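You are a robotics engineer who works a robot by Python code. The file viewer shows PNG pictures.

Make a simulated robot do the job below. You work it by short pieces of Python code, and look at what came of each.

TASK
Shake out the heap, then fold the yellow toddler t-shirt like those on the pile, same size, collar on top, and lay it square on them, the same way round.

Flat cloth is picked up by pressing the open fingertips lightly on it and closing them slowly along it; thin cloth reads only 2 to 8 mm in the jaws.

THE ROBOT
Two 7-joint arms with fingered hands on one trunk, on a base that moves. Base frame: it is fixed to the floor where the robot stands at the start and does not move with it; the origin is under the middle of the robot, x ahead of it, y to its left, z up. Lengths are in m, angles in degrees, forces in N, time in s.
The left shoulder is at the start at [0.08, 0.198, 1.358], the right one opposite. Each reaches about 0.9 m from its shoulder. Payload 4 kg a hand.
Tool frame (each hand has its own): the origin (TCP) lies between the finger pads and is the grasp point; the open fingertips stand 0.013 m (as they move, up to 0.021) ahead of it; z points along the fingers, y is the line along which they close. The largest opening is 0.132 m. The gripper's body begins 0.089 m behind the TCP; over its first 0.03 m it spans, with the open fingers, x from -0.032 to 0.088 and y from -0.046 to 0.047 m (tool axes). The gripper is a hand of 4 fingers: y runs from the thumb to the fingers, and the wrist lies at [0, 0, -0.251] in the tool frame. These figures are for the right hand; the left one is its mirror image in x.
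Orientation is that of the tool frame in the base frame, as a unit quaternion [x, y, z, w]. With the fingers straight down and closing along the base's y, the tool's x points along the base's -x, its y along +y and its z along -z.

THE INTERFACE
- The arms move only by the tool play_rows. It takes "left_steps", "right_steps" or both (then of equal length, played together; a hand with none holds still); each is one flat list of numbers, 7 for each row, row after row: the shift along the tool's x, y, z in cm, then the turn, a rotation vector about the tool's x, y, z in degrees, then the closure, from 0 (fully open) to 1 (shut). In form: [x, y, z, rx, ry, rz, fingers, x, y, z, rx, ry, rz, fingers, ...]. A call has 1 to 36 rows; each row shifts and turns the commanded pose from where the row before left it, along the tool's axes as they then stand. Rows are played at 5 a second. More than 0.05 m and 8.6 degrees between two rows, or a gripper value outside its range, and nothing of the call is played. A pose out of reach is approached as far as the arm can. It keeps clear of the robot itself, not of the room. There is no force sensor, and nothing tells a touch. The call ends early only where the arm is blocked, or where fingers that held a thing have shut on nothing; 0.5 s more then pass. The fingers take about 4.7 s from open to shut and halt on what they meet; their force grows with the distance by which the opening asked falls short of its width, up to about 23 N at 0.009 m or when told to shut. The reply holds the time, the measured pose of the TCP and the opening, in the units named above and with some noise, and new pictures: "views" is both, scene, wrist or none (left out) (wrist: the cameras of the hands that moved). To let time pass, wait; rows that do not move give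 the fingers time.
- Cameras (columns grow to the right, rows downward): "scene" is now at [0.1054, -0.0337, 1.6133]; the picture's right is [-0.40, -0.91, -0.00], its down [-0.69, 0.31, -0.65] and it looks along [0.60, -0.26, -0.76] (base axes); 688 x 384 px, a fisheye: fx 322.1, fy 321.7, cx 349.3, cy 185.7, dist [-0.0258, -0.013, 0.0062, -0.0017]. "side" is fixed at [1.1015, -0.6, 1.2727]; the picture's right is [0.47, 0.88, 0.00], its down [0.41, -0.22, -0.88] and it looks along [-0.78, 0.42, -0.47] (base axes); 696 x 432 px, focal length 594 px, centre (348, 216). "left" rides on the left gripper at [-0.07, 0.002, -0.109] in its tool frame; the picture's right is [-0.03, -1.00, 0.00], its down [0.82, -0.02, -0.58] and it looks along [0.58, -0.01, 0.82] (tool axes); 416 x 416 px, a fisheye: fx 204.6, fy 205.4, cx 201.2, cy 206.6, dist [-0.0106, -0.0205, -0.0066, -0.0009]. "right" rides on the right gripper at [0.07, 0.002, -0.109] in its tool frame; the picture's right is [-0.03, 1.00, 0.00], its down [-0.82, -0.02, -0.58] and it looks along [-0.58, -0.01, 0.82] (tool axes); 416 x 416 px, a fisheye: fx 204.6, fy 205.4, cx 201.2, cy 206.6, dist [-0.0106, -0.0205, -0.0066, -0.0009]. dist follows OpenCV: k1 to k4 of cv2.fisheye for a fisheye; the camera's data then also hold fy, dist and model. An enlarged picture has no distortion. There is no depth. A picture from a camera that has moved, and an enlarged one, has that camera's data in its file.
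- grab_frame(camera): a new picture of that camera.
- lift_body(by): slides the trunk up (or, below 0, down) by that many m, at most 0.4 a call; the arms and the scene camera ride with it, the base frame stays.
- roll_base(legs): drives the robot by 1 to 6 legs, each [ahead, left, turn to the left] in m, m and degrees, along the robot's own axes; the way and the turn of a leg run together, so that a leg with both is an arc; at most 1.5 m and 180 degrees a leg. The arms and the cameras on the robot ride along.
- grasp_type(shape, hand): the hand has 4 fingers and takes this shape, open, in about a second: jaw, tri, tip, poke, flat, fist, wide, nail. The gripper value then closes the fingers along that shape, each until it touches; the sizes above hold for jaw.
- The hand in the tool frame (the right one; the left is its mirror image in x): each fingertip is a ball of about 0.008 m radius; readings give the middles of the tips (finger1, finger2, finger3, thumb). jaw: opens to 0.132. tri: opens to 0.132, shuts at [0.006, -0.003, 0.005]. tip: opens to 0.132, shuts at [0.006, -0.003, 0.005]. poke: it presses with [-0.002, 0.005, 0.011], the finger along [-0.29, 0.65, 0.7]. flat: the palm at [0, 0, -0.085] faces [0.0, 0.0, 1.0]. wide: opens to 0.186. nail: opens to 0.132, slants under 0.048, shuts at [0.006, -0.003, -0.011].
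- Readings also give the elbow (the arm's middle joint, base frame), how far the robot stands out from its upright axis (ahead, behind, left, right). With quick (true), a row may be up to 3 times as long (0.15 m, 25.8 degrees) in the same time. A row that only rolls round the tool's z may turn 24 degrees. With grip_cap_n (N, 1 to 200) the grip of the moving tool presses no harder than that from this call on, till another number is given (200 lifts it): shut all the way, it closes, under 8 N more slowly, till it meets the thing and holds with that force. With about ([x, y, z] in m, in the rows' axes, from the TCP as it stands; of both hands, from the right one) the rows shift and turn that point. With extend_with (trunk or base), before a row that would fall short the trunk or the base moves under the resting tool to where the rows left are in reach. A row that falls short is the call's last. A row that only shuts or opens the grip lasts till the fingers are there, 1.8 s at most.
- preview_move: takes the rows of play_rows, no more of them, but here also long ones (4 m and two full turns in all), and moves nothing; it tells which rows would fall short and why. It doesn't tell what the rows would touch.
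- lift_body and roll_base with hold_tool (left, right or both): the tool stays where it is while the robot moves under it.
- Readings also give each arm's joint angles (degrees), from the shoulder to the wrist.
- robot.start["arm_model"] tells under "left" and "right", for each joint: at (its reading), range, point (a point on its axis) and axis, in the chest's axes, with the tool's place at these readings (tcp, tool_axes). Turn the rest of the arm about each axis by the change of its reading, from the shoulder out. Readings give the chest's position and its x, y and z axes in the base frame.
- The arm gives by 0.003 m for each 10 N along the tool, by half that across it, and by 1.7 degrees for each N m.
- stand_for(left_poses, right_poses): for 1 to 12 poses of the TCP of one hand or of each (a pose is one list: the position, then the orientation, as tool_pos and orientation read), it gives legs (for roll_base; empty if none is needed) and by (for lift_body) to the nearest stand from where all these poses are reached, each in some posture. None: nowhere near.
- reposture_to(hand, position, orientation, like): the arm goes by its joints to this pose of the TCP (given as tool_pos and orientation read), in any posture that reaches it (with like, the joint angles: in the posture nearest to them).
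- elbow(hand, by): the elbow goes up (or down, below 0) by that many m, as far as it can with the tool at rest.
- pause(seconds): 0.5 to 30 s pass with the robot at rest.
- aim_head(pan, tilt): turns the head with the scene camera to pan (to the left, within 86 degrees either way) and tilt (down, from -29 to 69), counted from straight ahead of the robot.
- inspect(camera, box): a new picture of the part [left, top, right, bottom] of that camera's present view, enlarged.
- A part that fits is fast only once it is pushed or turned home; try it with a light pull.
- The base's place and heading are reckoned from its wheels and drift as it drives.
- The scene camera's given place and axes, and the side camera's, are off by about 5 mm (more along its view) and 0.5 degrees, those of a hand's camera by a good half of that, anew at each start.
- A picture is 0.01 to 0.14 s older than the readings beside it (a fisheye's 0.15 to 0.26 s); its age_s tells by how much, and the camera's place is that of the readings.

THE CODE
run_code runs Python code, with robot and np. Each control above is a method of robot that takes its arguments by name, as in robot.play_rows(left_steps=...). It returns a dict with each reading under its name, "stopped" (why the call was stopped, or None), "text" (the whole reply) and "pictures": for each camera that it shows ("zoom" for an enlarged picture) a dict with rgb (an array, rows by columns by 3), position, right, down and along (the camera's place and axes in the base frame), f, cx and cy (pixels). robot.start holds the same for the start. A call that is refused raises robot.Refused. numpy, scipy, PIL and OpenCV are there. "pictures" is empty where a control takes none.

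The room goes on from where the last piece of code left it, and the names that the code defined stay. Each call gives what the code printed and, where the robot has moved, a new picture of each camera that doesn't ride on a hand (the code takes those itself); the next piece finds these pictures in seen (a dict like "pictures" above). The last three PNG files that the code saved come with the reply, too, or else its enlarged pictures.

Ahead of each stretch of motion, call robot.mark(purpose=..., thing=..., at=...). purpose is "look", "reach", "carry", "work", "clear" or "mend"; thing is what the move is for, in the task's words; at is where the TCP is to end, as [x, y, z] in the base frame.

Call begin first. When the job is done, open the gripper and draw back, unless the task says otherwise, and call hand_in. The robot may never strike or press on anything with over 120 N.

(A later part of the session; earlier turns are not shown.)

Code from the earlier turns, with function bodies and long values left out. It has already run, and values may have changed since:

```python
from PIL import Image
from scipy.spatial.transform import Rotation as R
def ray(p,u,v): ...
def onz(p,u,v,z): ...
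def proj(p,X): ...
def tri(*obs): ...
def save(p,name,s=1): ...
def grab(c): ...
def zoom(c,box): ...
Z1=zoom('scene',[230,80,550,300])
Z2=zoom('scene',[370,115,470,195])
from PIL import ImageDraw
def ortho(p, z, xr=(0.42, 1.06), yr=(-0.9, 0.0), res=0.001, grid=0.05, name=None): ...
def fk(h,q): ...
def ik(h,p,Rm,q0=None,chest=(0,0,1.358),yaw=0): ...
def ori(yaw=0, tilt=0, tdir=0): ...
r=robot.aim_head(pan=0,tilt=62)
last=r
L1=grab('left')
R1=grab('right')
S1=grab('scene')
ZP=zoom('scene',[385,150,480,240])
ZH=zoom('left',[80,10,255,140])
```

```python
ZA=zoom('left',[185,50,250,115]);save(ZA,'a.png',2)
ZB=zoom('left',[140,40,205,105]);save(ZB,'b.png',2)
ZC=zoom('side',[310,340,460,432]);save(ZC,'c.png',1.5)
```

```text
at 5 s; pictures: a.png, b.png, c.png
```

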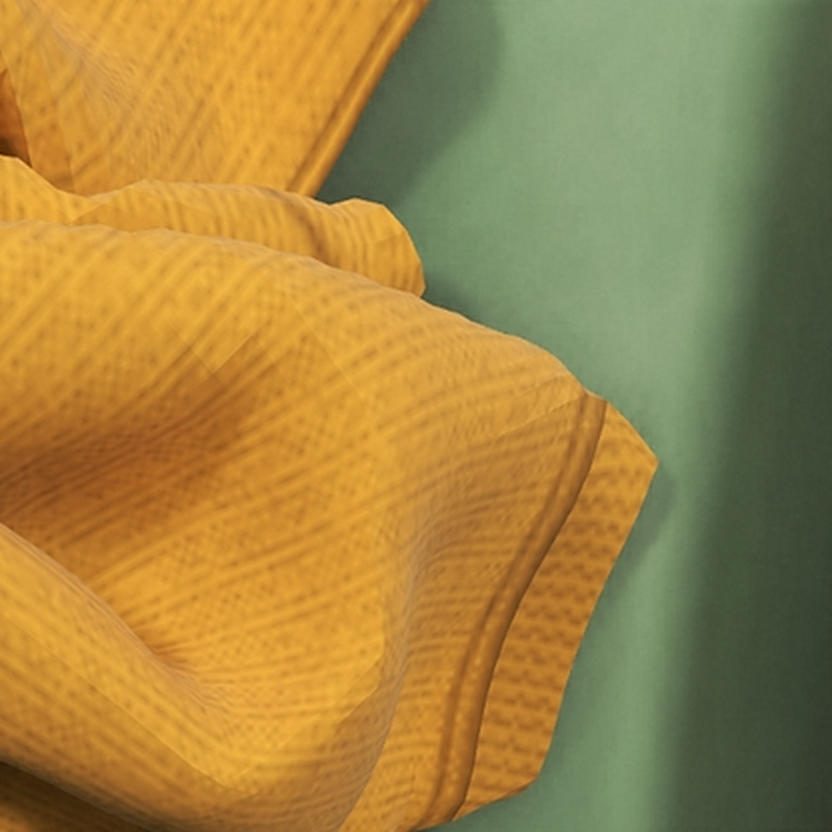

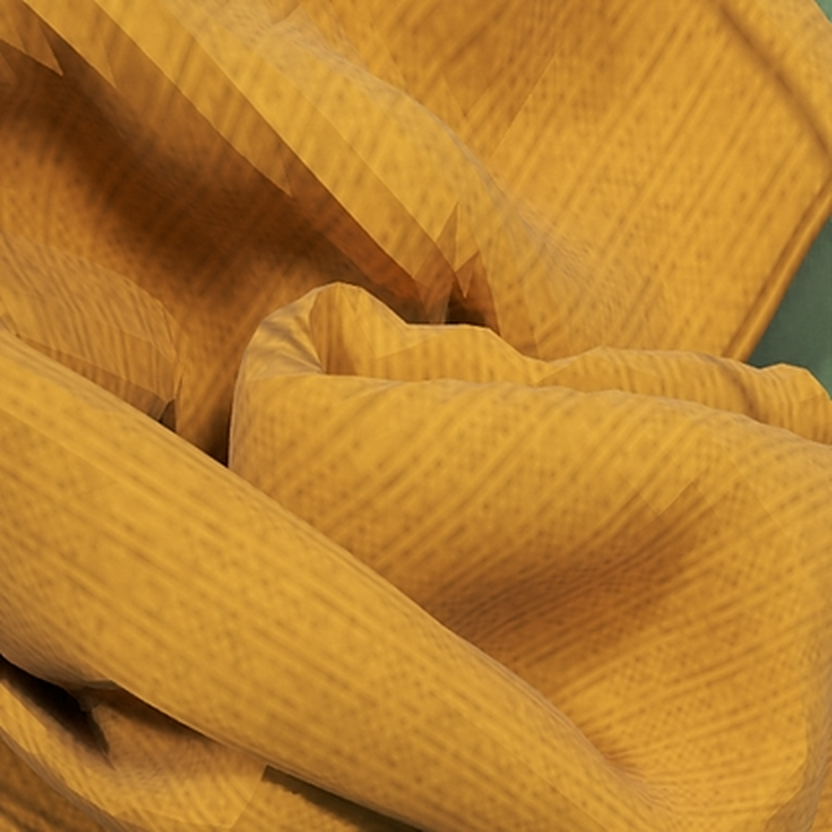

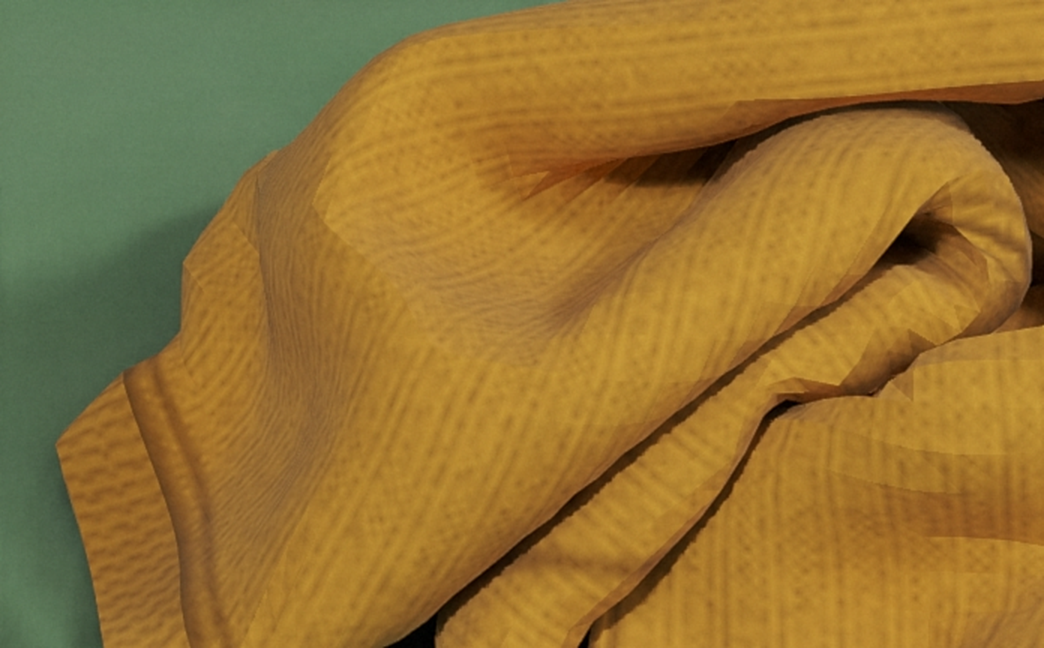

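```python
ZD=zoom('right',[345,150,412,228]);save(ZD,'a.png',2)
ZE=zoom('left',[82,80,150,135]);save(ZE,'b.png',2)
ZF=zoom('scene',[325,175,385,235]);save(ZF,'c.png',1.3)
```

```text
at 5 s; pictures: a.png, b.png, c.png
```

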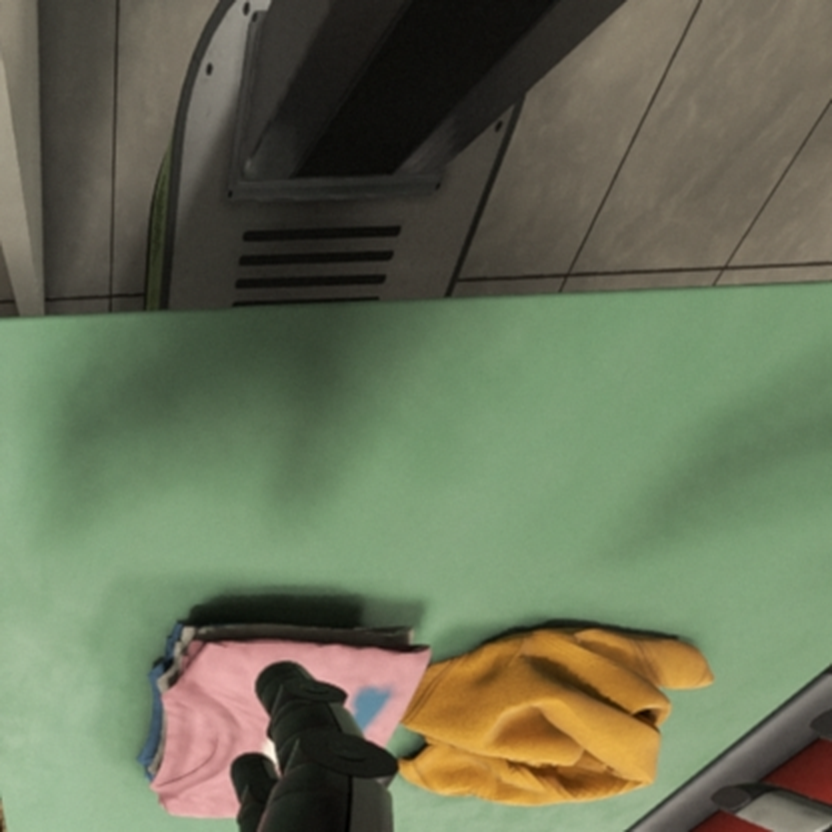

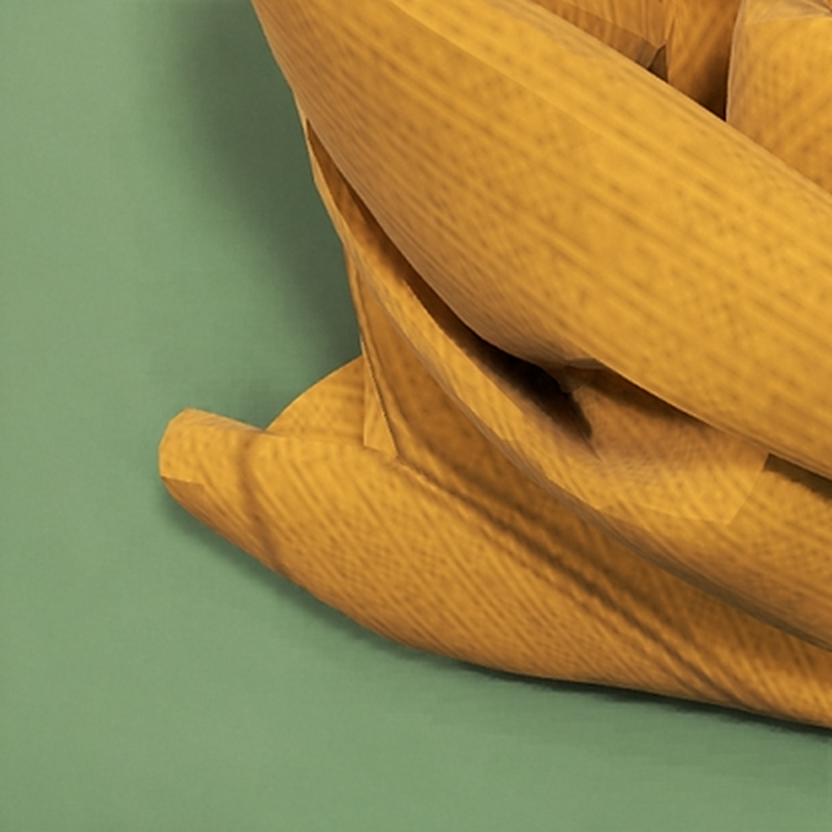

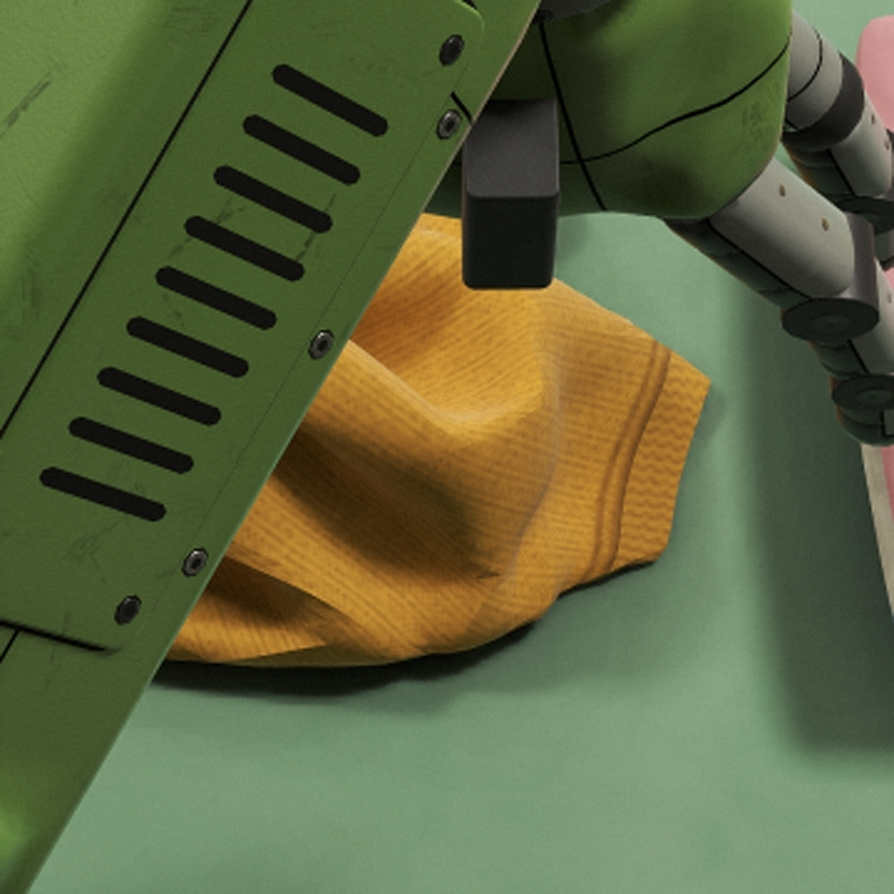

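```python
from scipy.spatial.transform import Slerp
from scipy.interpolate import PchipInterpolator
cmd={}
def sync(r,hands=('left','right')):
    for h in hands:
        g=cmd[h][2] if h in cmd else 0.0
        cmd[h]=(np.array(r[h+'_tool_pos']),R.from_quat(r[h+'_orientation']),g)
sync(last)
def G(op): return float(np.clip(1-op/0.132,0,1))
def interp(h,keys):
    """keys: (row index, pos, Rot or None, grip or None); smooth (pchip) through them"""
    p,Ro,g=cmd[h];ts=[0];ps=[p];Rs=[Ro];gs=[g]
    for k in keys:
        ts.append(k[0]);ps.append(ps[-1] if k[1] is None else np.array(k[1],float))
        Rs.append(Rs[-1] if len(k)<3 or k[2] is None else k[2]);gs.append(gs[-1] if len(k)<4 or k[3] is None else k[3])
    t=np.arange(1,ts[-1]+1)
    P=PchipInterpolator(ts,np.array(ps))(t); S=Slerp(ts,R.concatenate(Rs))(t); Gs=np.interp(t,ts,gs)
    return [(P[i],S[i],float(Gs[i])) for i in range(len(t))]
def torows(h,poses,start=None):
    p,Ro,g=start or cmd[h];out=[]
    for P,S,gg in poses:
        out+=list(Ro.inv().apply(P-p)*100)+list((Ro.inv()*S).as_rotvec(degrees=True))+[gg];p,Ro=P,S
    return [float(round(x,4)) for x in out]
def show(r):
    print('t',r['clock'],'stopped',r['stopped'])
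    for h in('left','right'):
        p=np.array(r[h+'_tool_pos']);Ro=R.from_quat(r[h+'_orientation'])
        tips=Ro.apply(np.array(r[h+'_fingertips']))+p
        print(h,p,'err',(p-cmd[h][0])*1000,'ang',round(np.degrees((Ro*cmd[h][1].inv()).magnitude()),1),'open',r[h+'_opening'],'tip low z',(tips[:,2]-0.008).round(4),'q',r[h+'_joint angles'],'elbow',r[h+'_elbow'])
    print('chest',r['chest position'])
def play(L=None,Rr=None,preview=False,quiet=False,**kw):
    global last
    P={}
    if L is not None:P['left']=L
    if Rr is not None:P['right']=Rr
    n=max(len(v) for v in P.values())
    for h in P: P[h]=list(P[h])+[P[h][-1]]*(n-len(P[h]))
    if preview:
        for h in P:
            a=np.array(torows(h,P[h])).reshape(-1,7);print(h,'max step',np.linalg.norm(a[:,:3],axis=1).max().round(2),np.linalg.norm(a[:,3:6],axis=1).max().round(2))
        print(robot.preview_move(**{h+'_steps':torows(h,P[h][:36]) for h in P})['text']);return
    for i in range(0,n,36):
        r=robot.play_rows(**{h+'_steps':torows(h,P[h][i:i+36]) for h in P},**kw)
        for h in P: cmd[h]=P[h][i:i+36][-1]
        last=r
        if r['stopped']: print(r['text']);break
    if not quiet: show(r)
    return r
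def move(L=None,Rr=None,**kw):
    return play(interp('left',L) if L else None,interp('right',Rr) if Rr else None,**kw)
print(tri((ZA,657/2,462/2),(ZF,710/1.3,381/1.3)),tri((ZA,537/2,780/2),(ZF,662/1.3,559/1.3),(ZC,57/1.5,445/1.5)),tri((ZA,537/2,780/2),(ZC,57/1.5,445/1.5)))
Lk=[(8,[0.69,-0.25,0.99],ori(55),G(0.04)),(14,[0.698,-0.218,0.92],ori(70),G(0.04))]
Rk=[(8,[0.72,-0.49,1.0],ori(50),G(0.04)),(14,[0.745,-0.418,0.92],ori(63),G(0.04))]
move(Lk,Rk,preview=True)
robot.mark(purpose='reach',thing='heap: sleeve and collar of the yellow t-shirt',at=[0.745,-0.418,0.84])
r=move(Lk,Rk)
print(r['text'])
L2=grab('left');R2=grab('right');save(L2,'a.png',2);save(R2,'b.png',2)
```

```text
(array([ 0.7451, -0.4388,  0.8326]), [0.00436780313358161, 0.0043678031335817324]) (array([ 0.7005, -0.4242,  0.8282]), [0.0014699083531483153, 0.005419329863027515, 0.004491712412797542]) (array([ 0.7009, -0.4214,  0.8283]), [0.0018884910581359875, 0.0018884910581360565])
left max step 2.12 6.83
right max step 4.27 6.24
right hand would fall short: row 2, 3 (row 2: the arm would meet the robot's body; short by 0.028 m and 4.0 degrees; no clear posture reaches the last pose from here; it does with the base 0.071 m ahead and 0.071 to the left; it does with the tool turned by [7.0, 13.0, 0.0] degrees about the base axes; with extend_with the robot looks for a place from which the rows are in reach)
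left fingertips at the last pose, as now bent (base frame): [[0.634, -0.175, 0.915], [0.621, -0.209, 0.915], [0.76, -0.26, 0.916], [0.773, -0.226, 0.916]]
right fingertips at the last pose, as now bent (base frame): [[0.67, -0.4, 0.916], [0.686, -0.368, 0.916], [0.818, -0.435, 0.916], [0.802, -0.467, 0.916]]
t 6.2 stopped None
left [ 0.6757 -0.3331  1.0171] err [ -22.3 -115.1   97.1] ang 56.1 open 0.1053 tip low z [1.0035 1.0029 1.0032 1.0046] q [-28.3, -34.7, 93.2, 58.4, 109.6, 160.1, -118.3] elbow [0.421, -0.195, 1.163]
right [ 0.6657 -0.6878  1.0193] err [ -79.3 -269.8   99.3] ang 55.0 open 0.1062 tip low z [1.0054 1.0058 1.0054 1.0052] q [23.1, -42.3, 94.7, 65.8, 105.0, 164.6, -16.0] elbow [0.402, -0.575, 1.16]
chest [0.2848, -0.3621, 1.3577]
clock: 6.2
left_tool_pos: [0.6757, -0.3331, 1.0171]
left_orientation: [-0.121, 0.993, -0.001, -0.003]
left_opening: 0.1053
left_shape: jaw
left_fingertips: [[-0.018, 0.0601, 0.0054], [0.0186, 0.0609, 0.0062], [0.0184, -0.0609, 0.0061], [-0.018, -0.0623, 0.0045]]
left_joint angles: [-28.3, -34.7, 93.2, 58.4, 109.6, 160.1, -118.3]
left_elbow: [0.421, -0.195, 1.163]
right_tool_pos: [0.6657, -0.6878, 1.0193]
right_orientation: [-0.07, 0.998, 0.0, -0.002]
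right_opening: 0.1062
right_shape: jaw
right_fingertips: [[0.0177, 0.0618, 0.006], [-0.018, 0.0622, 0.0054], [-0.018, -0.0618, 0.0058], [0.0175, -0.062, 0.0062]]
right_joint angles: [23.1, -42.3, 94.7, 65.8, 105.0, 164.6, -16.0]
right_elbow: [0.402, -0.575, 1.16]
right hand out of reach, approached as far as the arm can: row 2 (row 2: the arm would meet the robot's body; short by 0.029 m and 4.0 degrees)
left joints allow a turn about the tool's z of: [50.0, -290.0]
right joints allow a turn about the tool's z of: [180.0, -150.0]
trunk travel left (down, up): [-0.767, 0.073]
robot x, y, heading: [0.2844, -0.3624, -0.0]
stands out: [0.49, 0.28, 0.32, 0.4]
chest position: [0.2848, -0.3621, 1.3577]
chest axes: [[1.0, 0.001, -0.0012], [-0.001, 1.0, 0.0006], [0.0012, -0.0006, 1.0]]
head pan, tilt: [0.1, 62.0]
at 6 s; pictures: scene, side, a.png, b.png
```

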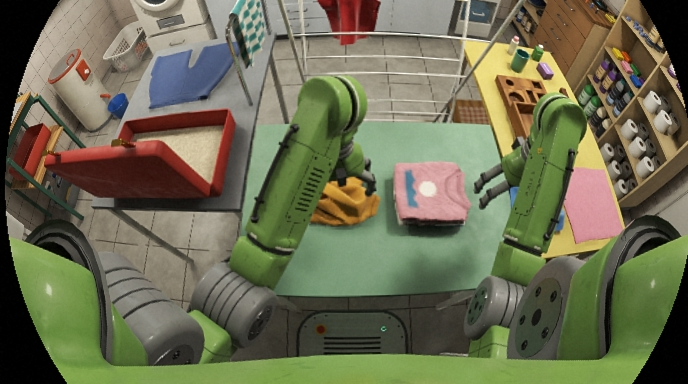

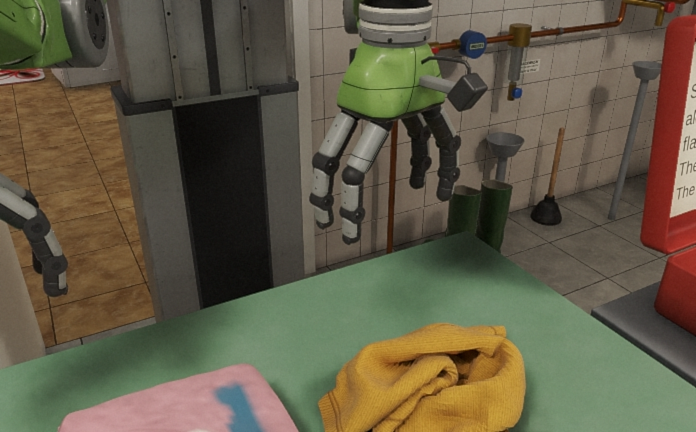

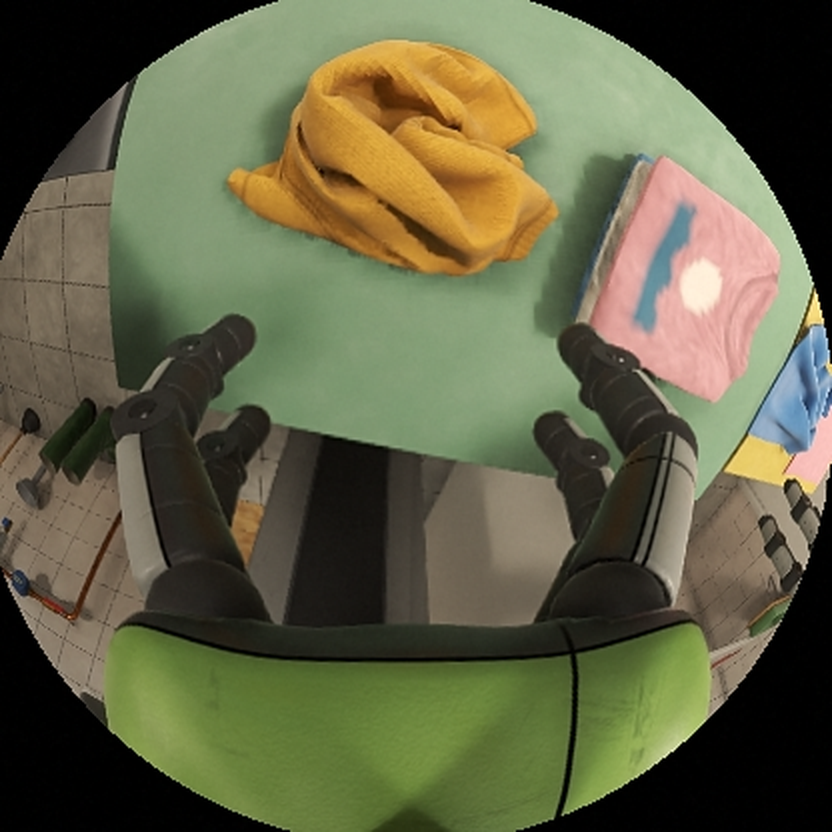

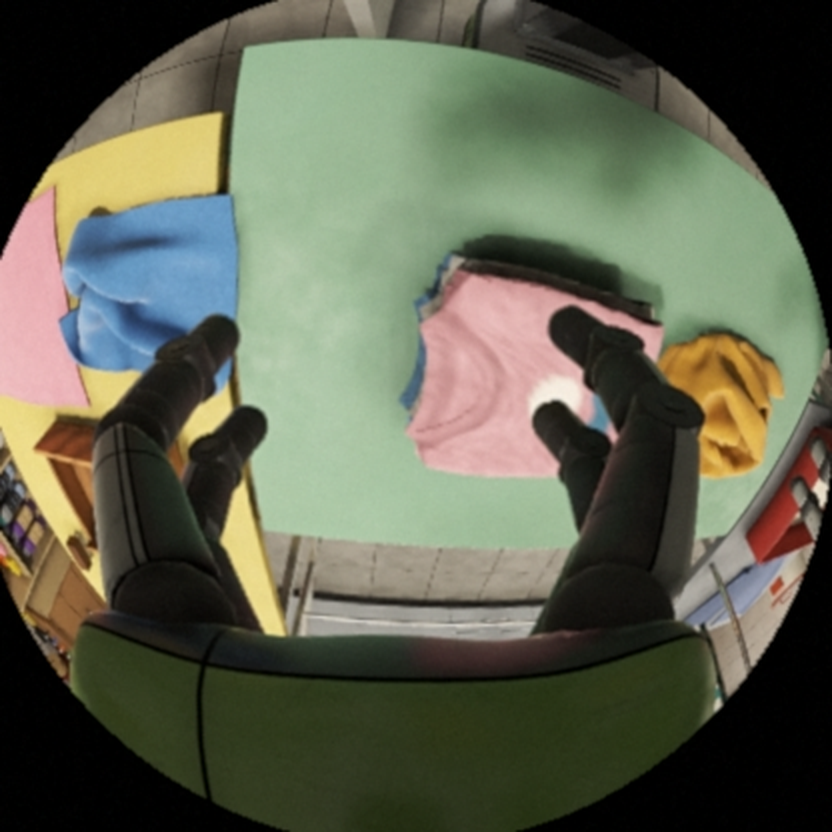

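```python
sync(last)
for h in cmd: cmd[h]=(cmd[h][0],cmd[h][1],0.2)
def check(P,**kw):
    t=robot.preview_move(**{h+'_steps':torows(h,P[h][:36]) for h in P},**kw)['text']
    return ('fall short' not in t),t
def play(L=None,Rr=None,preview=False,quiet=False,force=False,**kw):
    global last
    P={}
    if L is not None:P['left']=L
    if Rr is not None:P['right']=Rr
    n=max(len(v) for v in P.values())
    for h in P: P[h]=list(P[h])+[P[h][-1]]*(n-len(P[h]))
    ok,t=check(P)
    if preview or not(ok or force):
        for h in P:
            a=np.array(torows(h,P[h])).reshape(-1,7);print(h,'max step',np.linalg.norm(a[:,:3],axis=1).max().round(2),np.linalg.norm(a[:,3:6],axis=1).max().round(2))
        print(t)
        if not preview: raise RuntimeError('not played')
        return ok
    for i in range(0,n,36):
        r=robot.play_rows(**{h+'_steps':torows(h,P[h][i:i+36]) for h in P},**kw)
        for h in P: cmd[h]=P[h][i:i+36][-1]
        last=r
        if r['stopped'] or 'out of reach' in r['text'] or 'blocked' in r['text']:
            print(r['text']);show(r);sync(r,list(P));raise RuntimeError('ended early')
    if not quiet: show(r)
    return r
Lk=[(7,[0.69,-0.25,0.975],ori(55),G(0.05)),(12,[0.698,-0.218,0.92],ori(70),G(0.04))]
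Rk=[(3,[0.70,-0.63,0.995],ori(24),G(0.08)),(8,[0.738,-0.47,0.965],ori(52),G(0.04)),(12,[0.745,-0.418,0.92],ori(63),G(0.04))]
r=move(Lk,Rk)
print(r['left_fingertips'],r['right_fingertips'])
L2=grab('left');R2=grab('right');save(L2,'a.png',2);save(R2,'b.png',2)
```

```text
t 9.8 stopped None
left [ 0.6988 -0.2179  0.9201] err [0.8 0.1 0.1] ang 0.4 open 0.0403 tip low z [0.9071 0.9069 0.9074 0.907 ] q [-9.6, -32.5, 69.1, 73.6, 124.0, 142.2, -66.0] elbow [0.401, -0.17, 1.1]
right [ 0.7455 -0.4185  0.9206] err [ 0.5 -0.5  0.6] ang 0.2 open 0.039 tip low z [0.9079 0.9079 0.9078 0.9075] q [-20.3, -18.5, 70.9, 53.9, 129.7, 134.5, -2.9] elbow [0.459, -0.523, 1.122]
chest [0.2853, -0.3611, 1.3551]
[[-0.0184, 0.0289, 0.0051], [0.0187, 0.0281, 0.005], [0.0185, -0.028, 0.0046], [-0.0176, -0.0277, 0.0053]] [[0.0174, 0.0279, 0.0046], [-0.0181, 0.0278, 0.0046], [-0.018, -0.0285, 0.0049], [0.0184, -0.0275, 0.0052]]
at 10 s; pictures: scene, side, a.png, b.png
```

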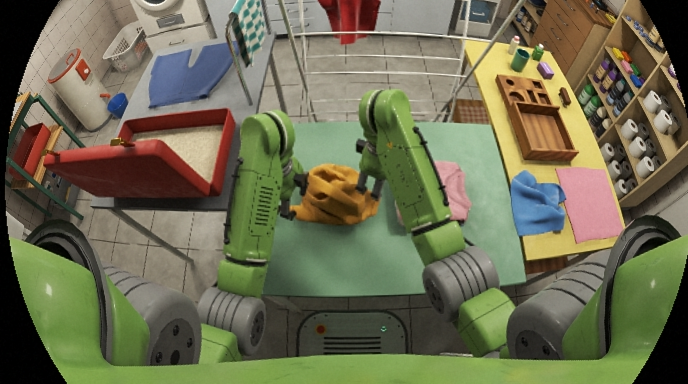

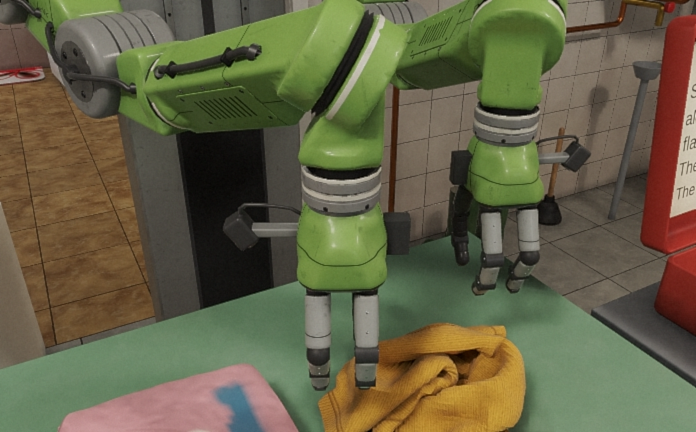

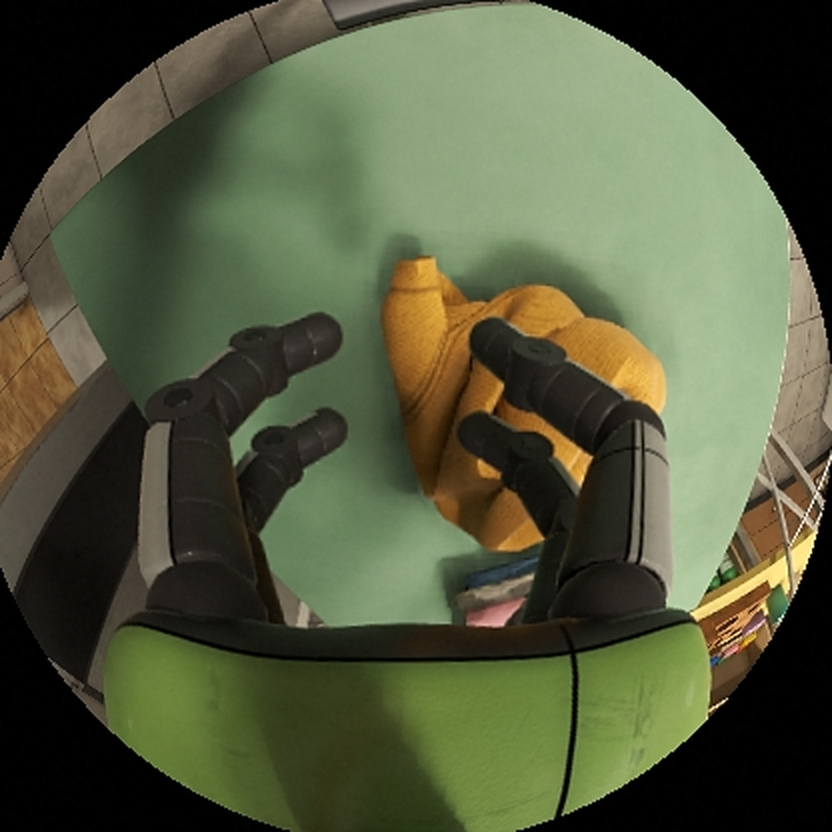

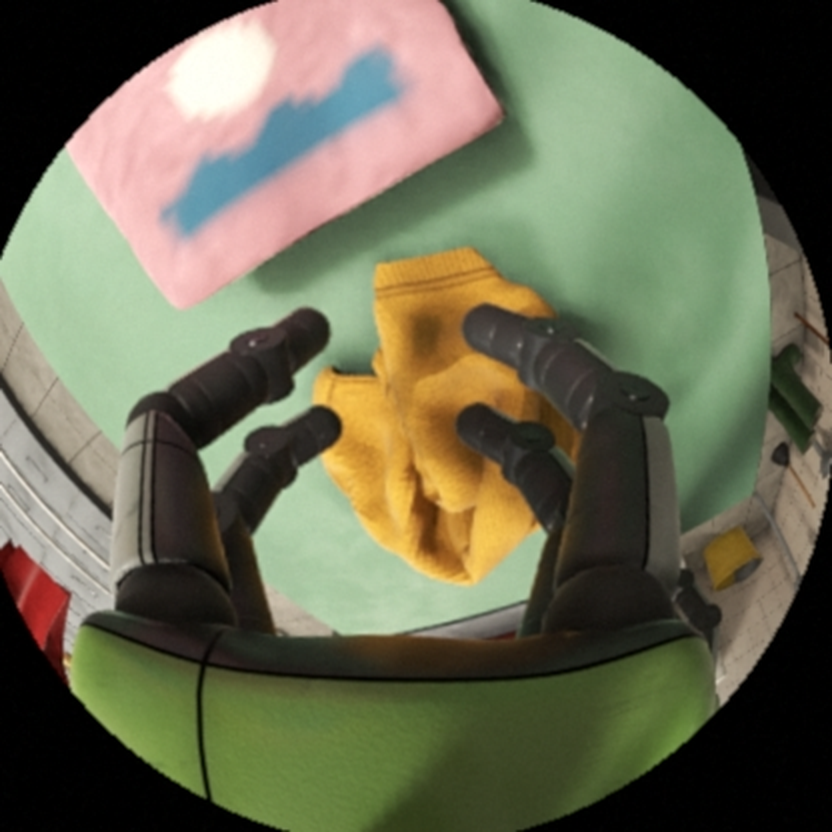

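```python
def tipsat(h,pos,Ro,op):
    a=op/2+0.008
    return Ro.apply(np.array([[.018,a,.005],[-.018,a,.005],[-.018,-a,.005],[.018,-a,.005]]))+np.array(pos)
def draw(p,pts,name,s=2,col=(255,0,0),r=4):
    I=Image.fromarray(p['rgb']).convert('RGB');I=I.resize((int(I.width*s),int(I.height*s)),Image.LANCZOS);d=ImageDraw.Draw(I)
    for u,v in proj(p,np.array(pts)):
        u=(u+0.5)*s;v=(v+0.5)*s
        d.ellipse([u-r,v-r,u+r,v+r],outline=col,width=2)
    I.save(name)
def tipsnow(r,h): return R.from_quat(r[h+'_orientation']).apply(np.array(r[h+'_fingertips']))+np.array(r[h+'_tool_pos'])
D2=grab('side')
print('NL corner',tri((L2,25,117.5),(D2,467.3,231.3)))
print('cuff',tri((L2,415/2,262/2),(ZE,170/2,445/2)))
print('collar far',tri((R2,375/2,265/2),(ZA,657/2,462/2)),'near',tri((R2,470/2,248/2),(ZA,537/2,780/2)))
print('hem corner',tri((R2,328/2,367/2),(L1,441/2,88/2)))
ZL=zoom('left',[150,100,270,220]);ZR=zoom('right',[150,100,270,220])
draw(ZL,np.r_[tipsat('left',[0.698,-0.218,0.835],ori(70),0.04),tipsnow(last,'left')],'a.png')
draw(ZR,np.r_[tipsat('right',[0.745,-0.418,0.835],ori(63),0.04),tipsnow(last,'right')],'b.png')
draw(D2,np.r_[tipsnow(last,'left'),tipsnow(last,'right')],'c.png')
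```

```text
NL corner (array([ 0.5122, -0.0829,  0.8388]), [0.0018880823685334962, 0.0018880823685337145])
cuff (array([ 0.7119, -0.1985,  0.8372]), [0.0006911909168229524, 0.0006911909168232063])
collar far (array([ 0.747 , -0.4381,  0.8216]), [0.0030975777540002067, 0.003097577754000219]) near (array([ 0.7006, -0.4244,  0.8217]), [0.0018553437792228188, 0.001855343779222736])
hem corner (array([ 0.8031, -0.3986,  0.8194]), [0.002297902575674104, 0.00229790257567403])
at 10 s; pictures: a.png, b.png, c.png
```

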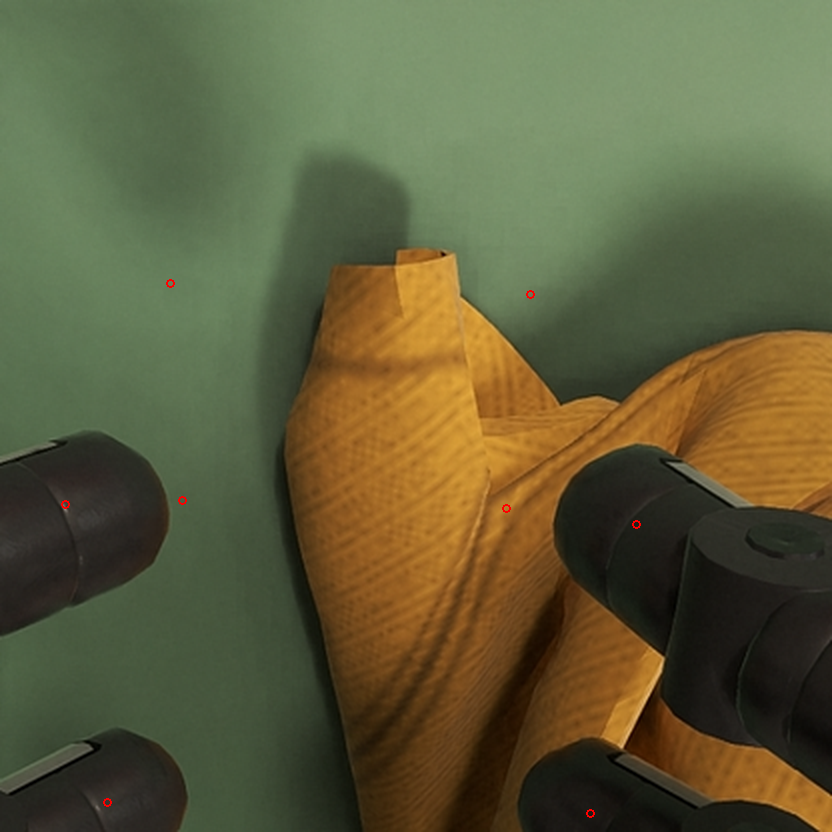

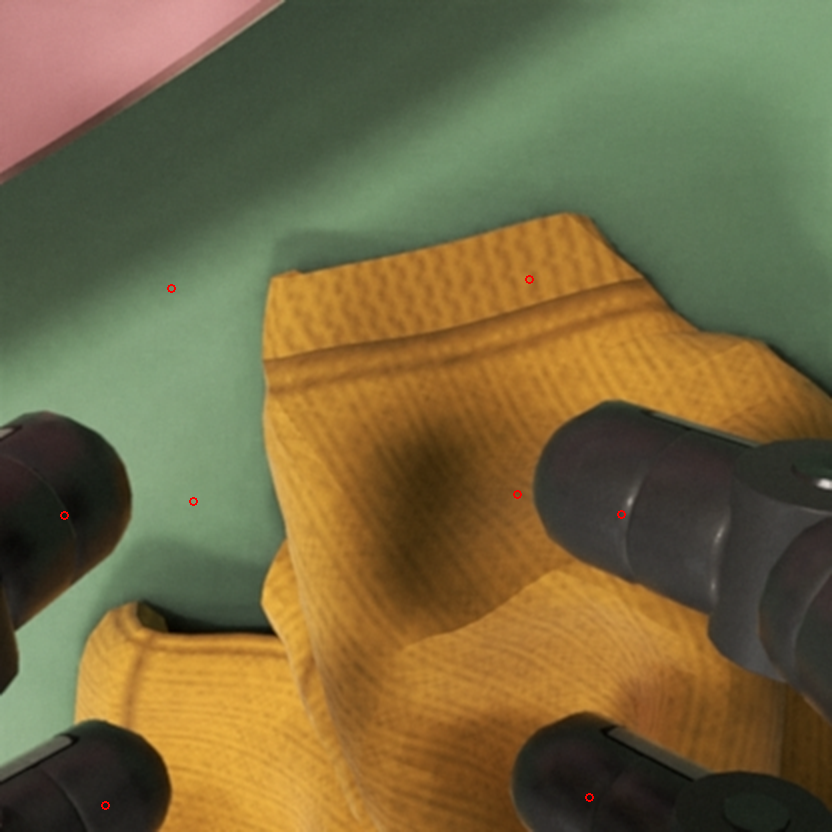

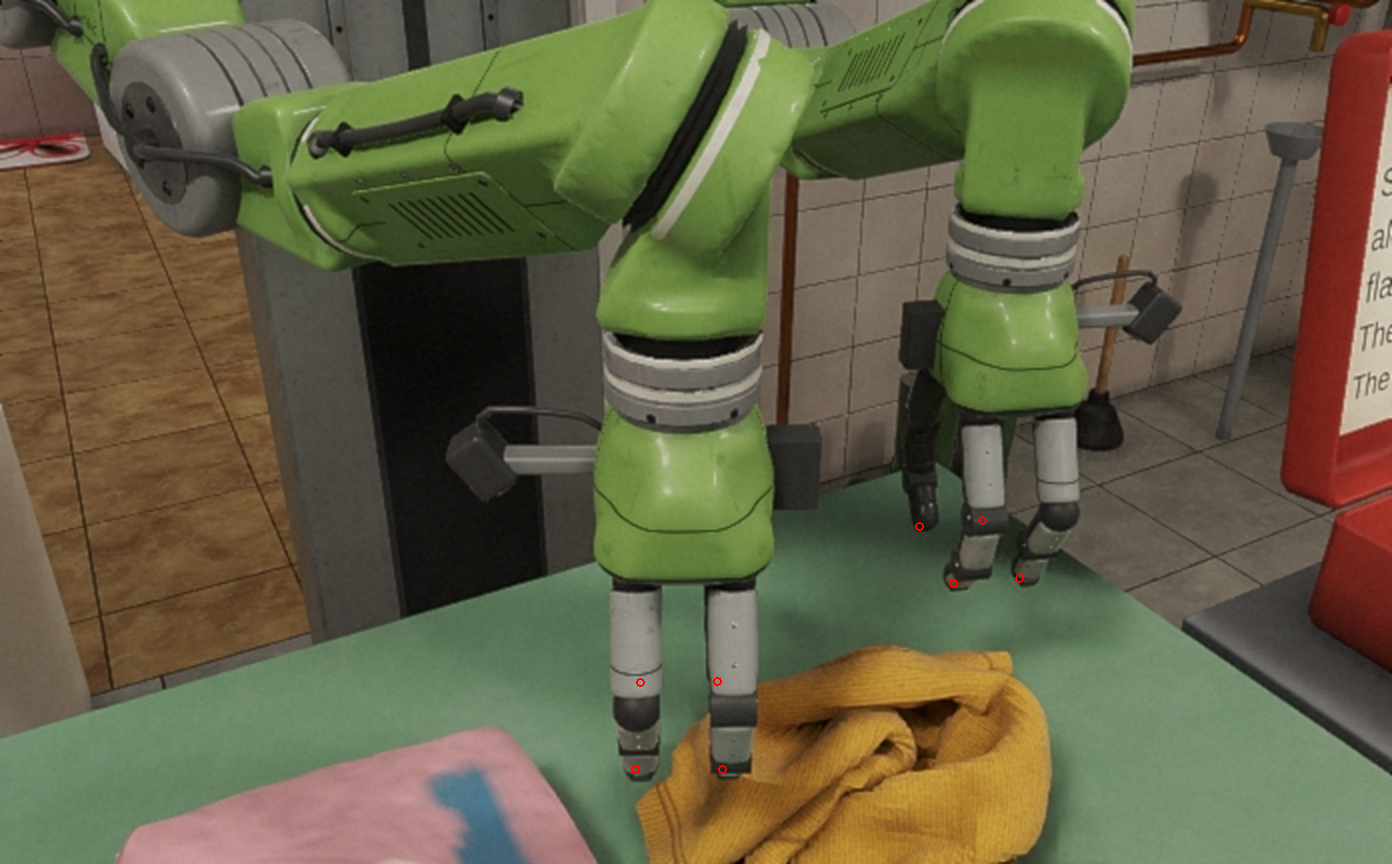

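```python
r=move([(4,[0.699,-0.220,0.845]),(6,[0.699,-0.220,0.834])],[(4,[0.748,-0.420,0.845]),(6,[0.748,-0.420,0.834])])
print(r['left_fingertips'],r['right_fingertips'])
ZL=zoom('left',[140,120,280,260]);ZR=zoom('right',[140,120,280,260]);save(ZL,'a.png',2);save(ZR,'b.png',2)
```

```text
t 11.4 stopped None
left [ 0.701  -0.2199  0.8377] err [2.  0.1 3.7] ang 0.7 open 0.0406 tip low z [0.8244 0.8243 0.8262 0.8248] q [-9.7, -26.4, 53.2, 73.5, 136.7, 123.8, -53.3] elbow [0.396, -0.1691, 1.07]
right [ 0.7483 -0.4198  0.8373] err [0.3 0.2 3.3] ang 0.4 open 0.0394 tip low z [0.8246 0.8248 0.8246 0.824 ] q [-19.7, -12.7, 53.7, 55.9, 139.7, 119.3, 6.1] elbow [0.458, -0.525, 1.087]
chest [0.2831, -0.361, 1.3541]
[[-0.0184, 0.0289, 0.0051], [0.0187, 0.0281, 0.005], [0.0179, -0.0265, 0.0037], [-0.0176, -0.0277, 0.0053]] [[0.0174, 0.0279, 0.0046], [-0.0181, 0.0278, 0.0046], [-0.018, -0.0285, 0.0049], [0.0184, -0.0275, 0.0052]]
at 11 s; pictures: scene, side, a.png, b.png
```

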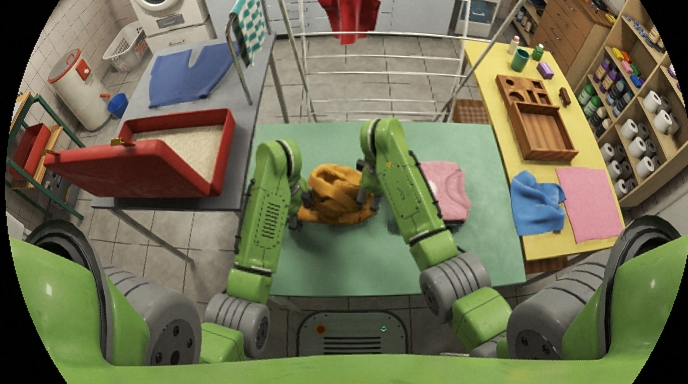

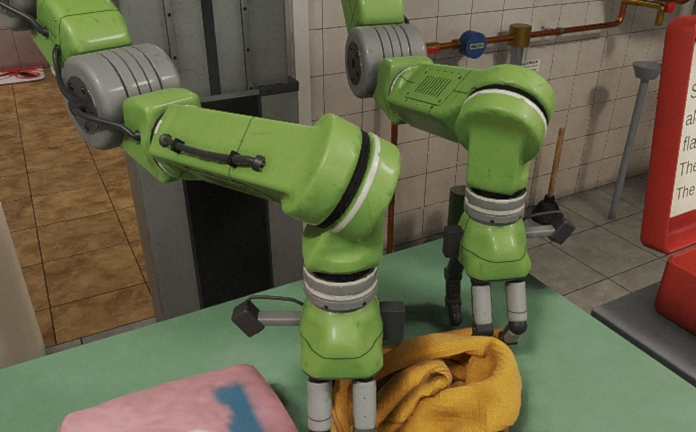

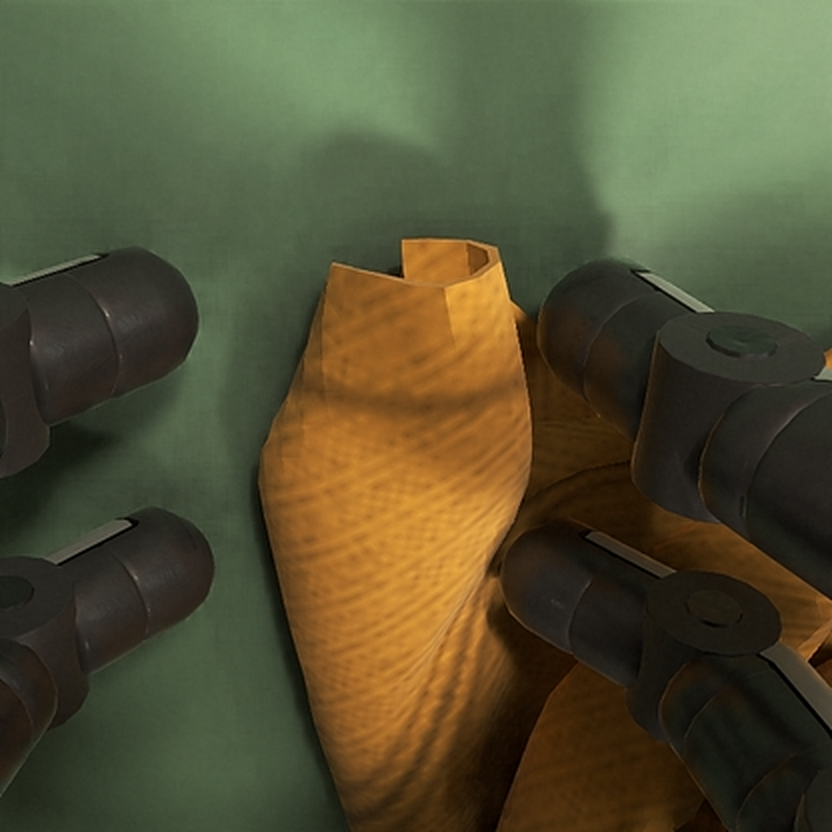

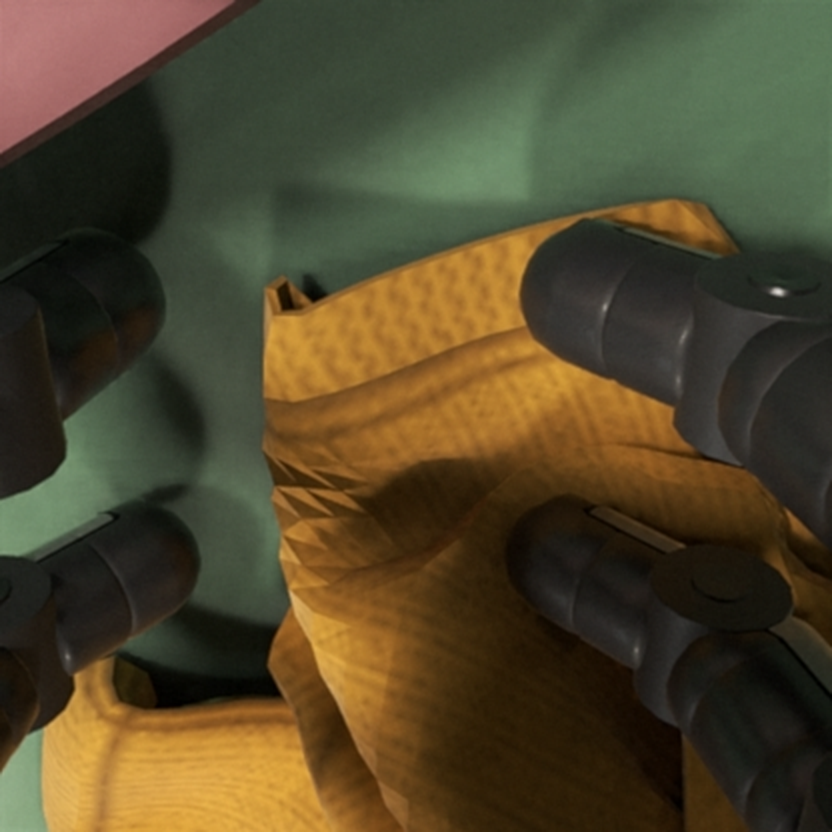

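```python
robot.mark(purpose='work',thing='pinch the yellow t-shirt at sleeve and collar',at=[0.748,-0.420,0.836])
r=move([(2,[0.699,-0.220,0.836],None,G(0.031)),(9,None,None,1.0),(11,None,None,1.0)],[(2,[0.748,-0.420,0.836],None,G(0.031)),(9,None,None,1.0),(11,None,None,1.0)])
print(r['left_fingertips'],r['right_fingertips'])
ZL=zoom('left',[140,120,280,260]);ZR=zoom('right',[140,120,280,260]);save(ZL,'a.png',2);save(ZR,'b.png',2)
```

```text
t 14.5 stopped None
left [ 0.7004 -0.2199  0.8366] err [1.4 0.1 0.6] ang 0.4 open 0.0127 tip low z [0.8269 0.8266 0.8264 0.8252] q [-9.8, -26.5, 53.4, 73.3, 136.3, 124.2, -53.5] elbow [0.395, -0.169, 1.07]
right [ 0.7484 -0.4204  0.8368] err [ 0.4 -0.4  0.8] ang 0.2 open 0.0079 tip low z [0.8262 0.8257 0.8257 0.8248] q [-19.8, -12.9, 53.9, 56.1, 139.3, 119.4, 6.2] elbow [0.457, -0.525, 1.087]
chest [0.2849, -0.3611, 1.354]
[[-0.0176, 0.0072, 0.0018], [0.0182, 0.0066, 0.0019], [0.0181, -0.0099, 0.0021], [-0.0175, -0.0082, 0.0035]] [[0.0176, 0.005, 0.0026], [-0.0179, 0.0091, 0.0031], [-0.0181, -0.0069, 0.0031], [0.0169, -0.009, 0.004]]
at 15 s; pictures: scene, side, a.png, b.png
```

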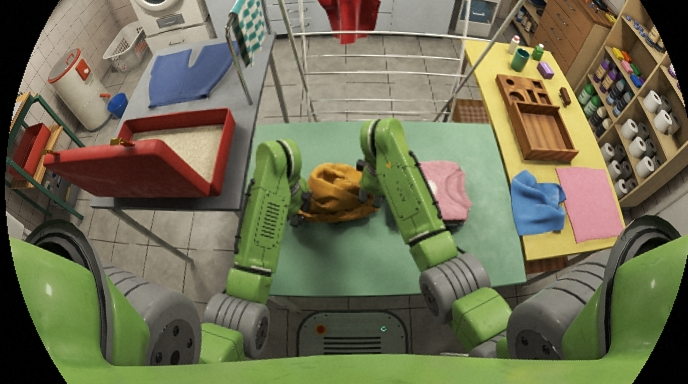

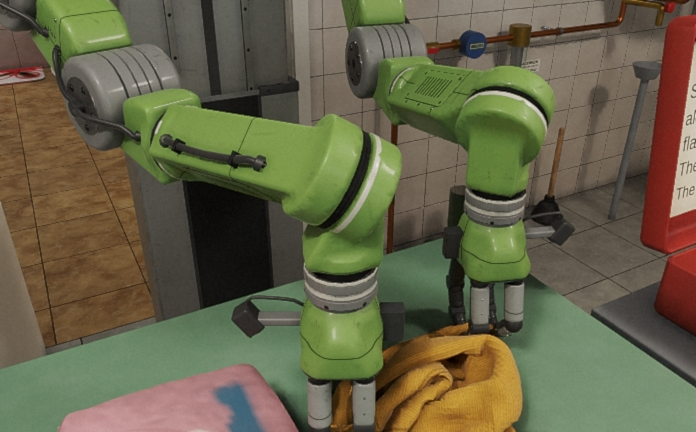

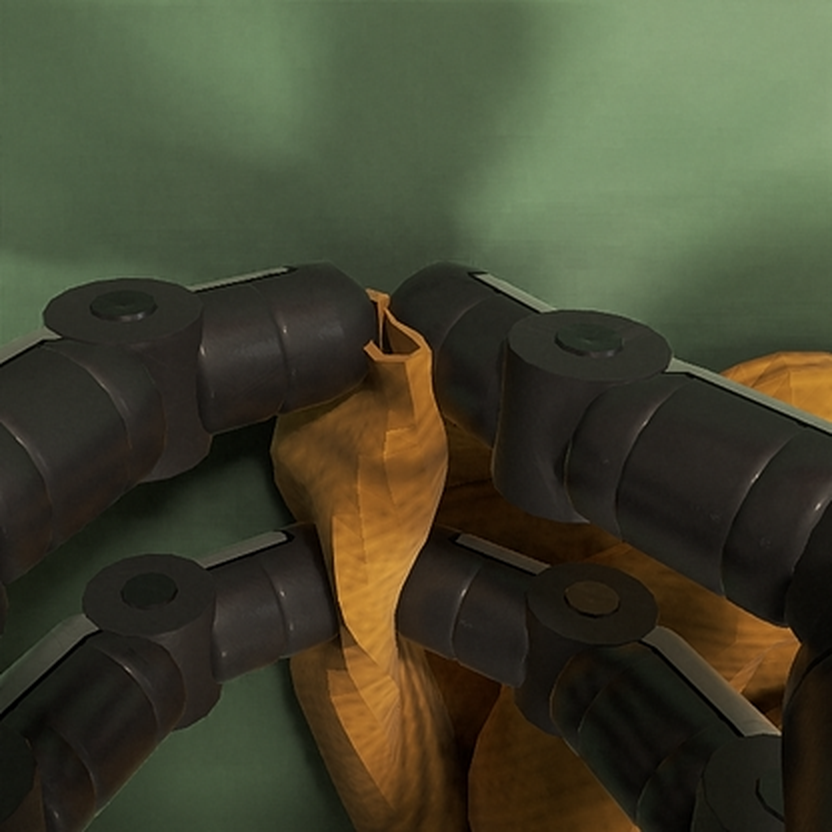

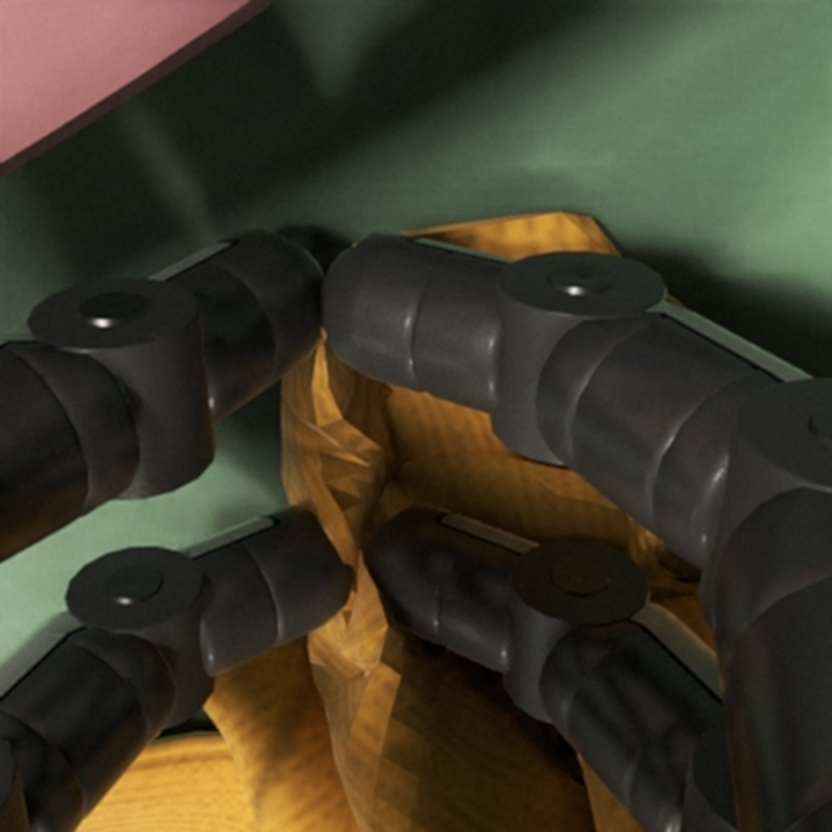

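```python
def chest(): return tuple(last['chest position'])
def trypath(h,poses,ch=None,yaw=0):
    q=np.array(last[h+'_joint angles']);worst=0;out=[]
    for P,S,g in poses:
        q,e=ik(h,P,S.as_matrix(),q,chest=ch or chest(),yaw=yaw);worst=max(worst,e);out.append(q)
    return worst,np.array(out)
for x in (0.72,0.8):
  for z in (1.15,1.25,1.32):
    res=[]
    for tilt in (0,20,35,50,65,80):
        for td in (0,-45,-90):
            q,e=ik('left',[x,-0.19,z],ori(90,tilt,td).as_matrix(),last['left_joint angles'],chest=(0.285,-0.361,1.42))
            if e<0.1: res.append((tilt,td,int(abs(q[5])),int(q[2])))
    print(x,z,res)
```

```text
0.72 1.15 [(20, 0, 147, 89), (20, -45, 154, 94), (35, 0, 129, 64), (35, -45, 146, 71), (50, 0, 98, 45), (65, 0, 62, 33), (80, 0, 31, 23)]
0.72 1.25 [(35, 0, 147, 94), (50, 0, 128, 66), (50, -45, 159, 62), (65, 0, 96, 42), (80, 0, 56, 29)]
0.72 1.32 [(50, 0, 144, 88), (50, -45, 163, 90), (65, 0, 120, 60), (80, 0, 77, 44)]
0.8 1.15 [(20, 0, 144, 82), (20, -45, 152, 83), (20, -90, 161, 93), (35, 0, 125, 66), (35, -45, 140, 67), (35, -90, 163, 85), (50, 0, 99, 52), (50, -90, 163, 76), (65, 0, 67, 41), (80, 0, 35, 33)]
0.8 1.25 [(35, 0, 145, 87), (35, -45, 157, 89), (50, 0, 123, 68), (50, -45, 154, 40), (65, 0, 94, 51), (80, 0, 60, 40)]
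0.8 1.32 [(50, 0, 136, 84), (50, -45, 154, 74), (65, 0, 112, 63), (80, 0, 80, 47)]
at 15 s; pictures: none, as the robot has not moved
```

```python
robot.mark(purpose='work',thing='lift and shake out the heap',at=[0.77,-0.39,1.28])
Lk=[(3,[0.703,-0.215,0.90],ori(74,4)),(9,[0.74,-0.18,1.10],ori(85,33)),(15,[0.77,-0.165,1.28],ori(90,62))]
Rk=[(3,[0.748,-0.417,0.90],ori(68,4)),(9,[0.76,-0.40,1.10],ori(83,33)),(15,[0.77,-0.39,1.28],ori(90,62))]
r=move(Lk,Rk)
L3=grab('left');R3=grab('right');save(L3,'a.png',2);save(R3,'b.png',2)
Z=zoom('scene',[230,30,430,230]);save(Z,'c.png')
```

```text
t 18.7 stopped None
left [ 0.7693 -0.1654  1.2797] err [-0.7 -0.4 -0.3] ang 0.2 open 0.012 tip low z [1.2654 1.2657 1.2798 1.2791] q [-1.0, -29.3, 74.4, 118.6, 134.0, 126.7, -44.7] elbow [0.425, -0.165, 1.115]
right [ 0.7697 -0.3894  1.2806] err [-0.3  0.6  0.6] ang 0.2 open 0.0075 tip low z [1.2673 1.2632 1.277  1.2788] q [-42.6, -33.1, 89.4, 94.4, 104.0, 116.9, -19.7] elbow [0.413, -0.513, 1.15]
chest [0.2846, -0.3609, 1.3539]
at 19 s; pictures: scene, side, a.png, b.png, c.png
```

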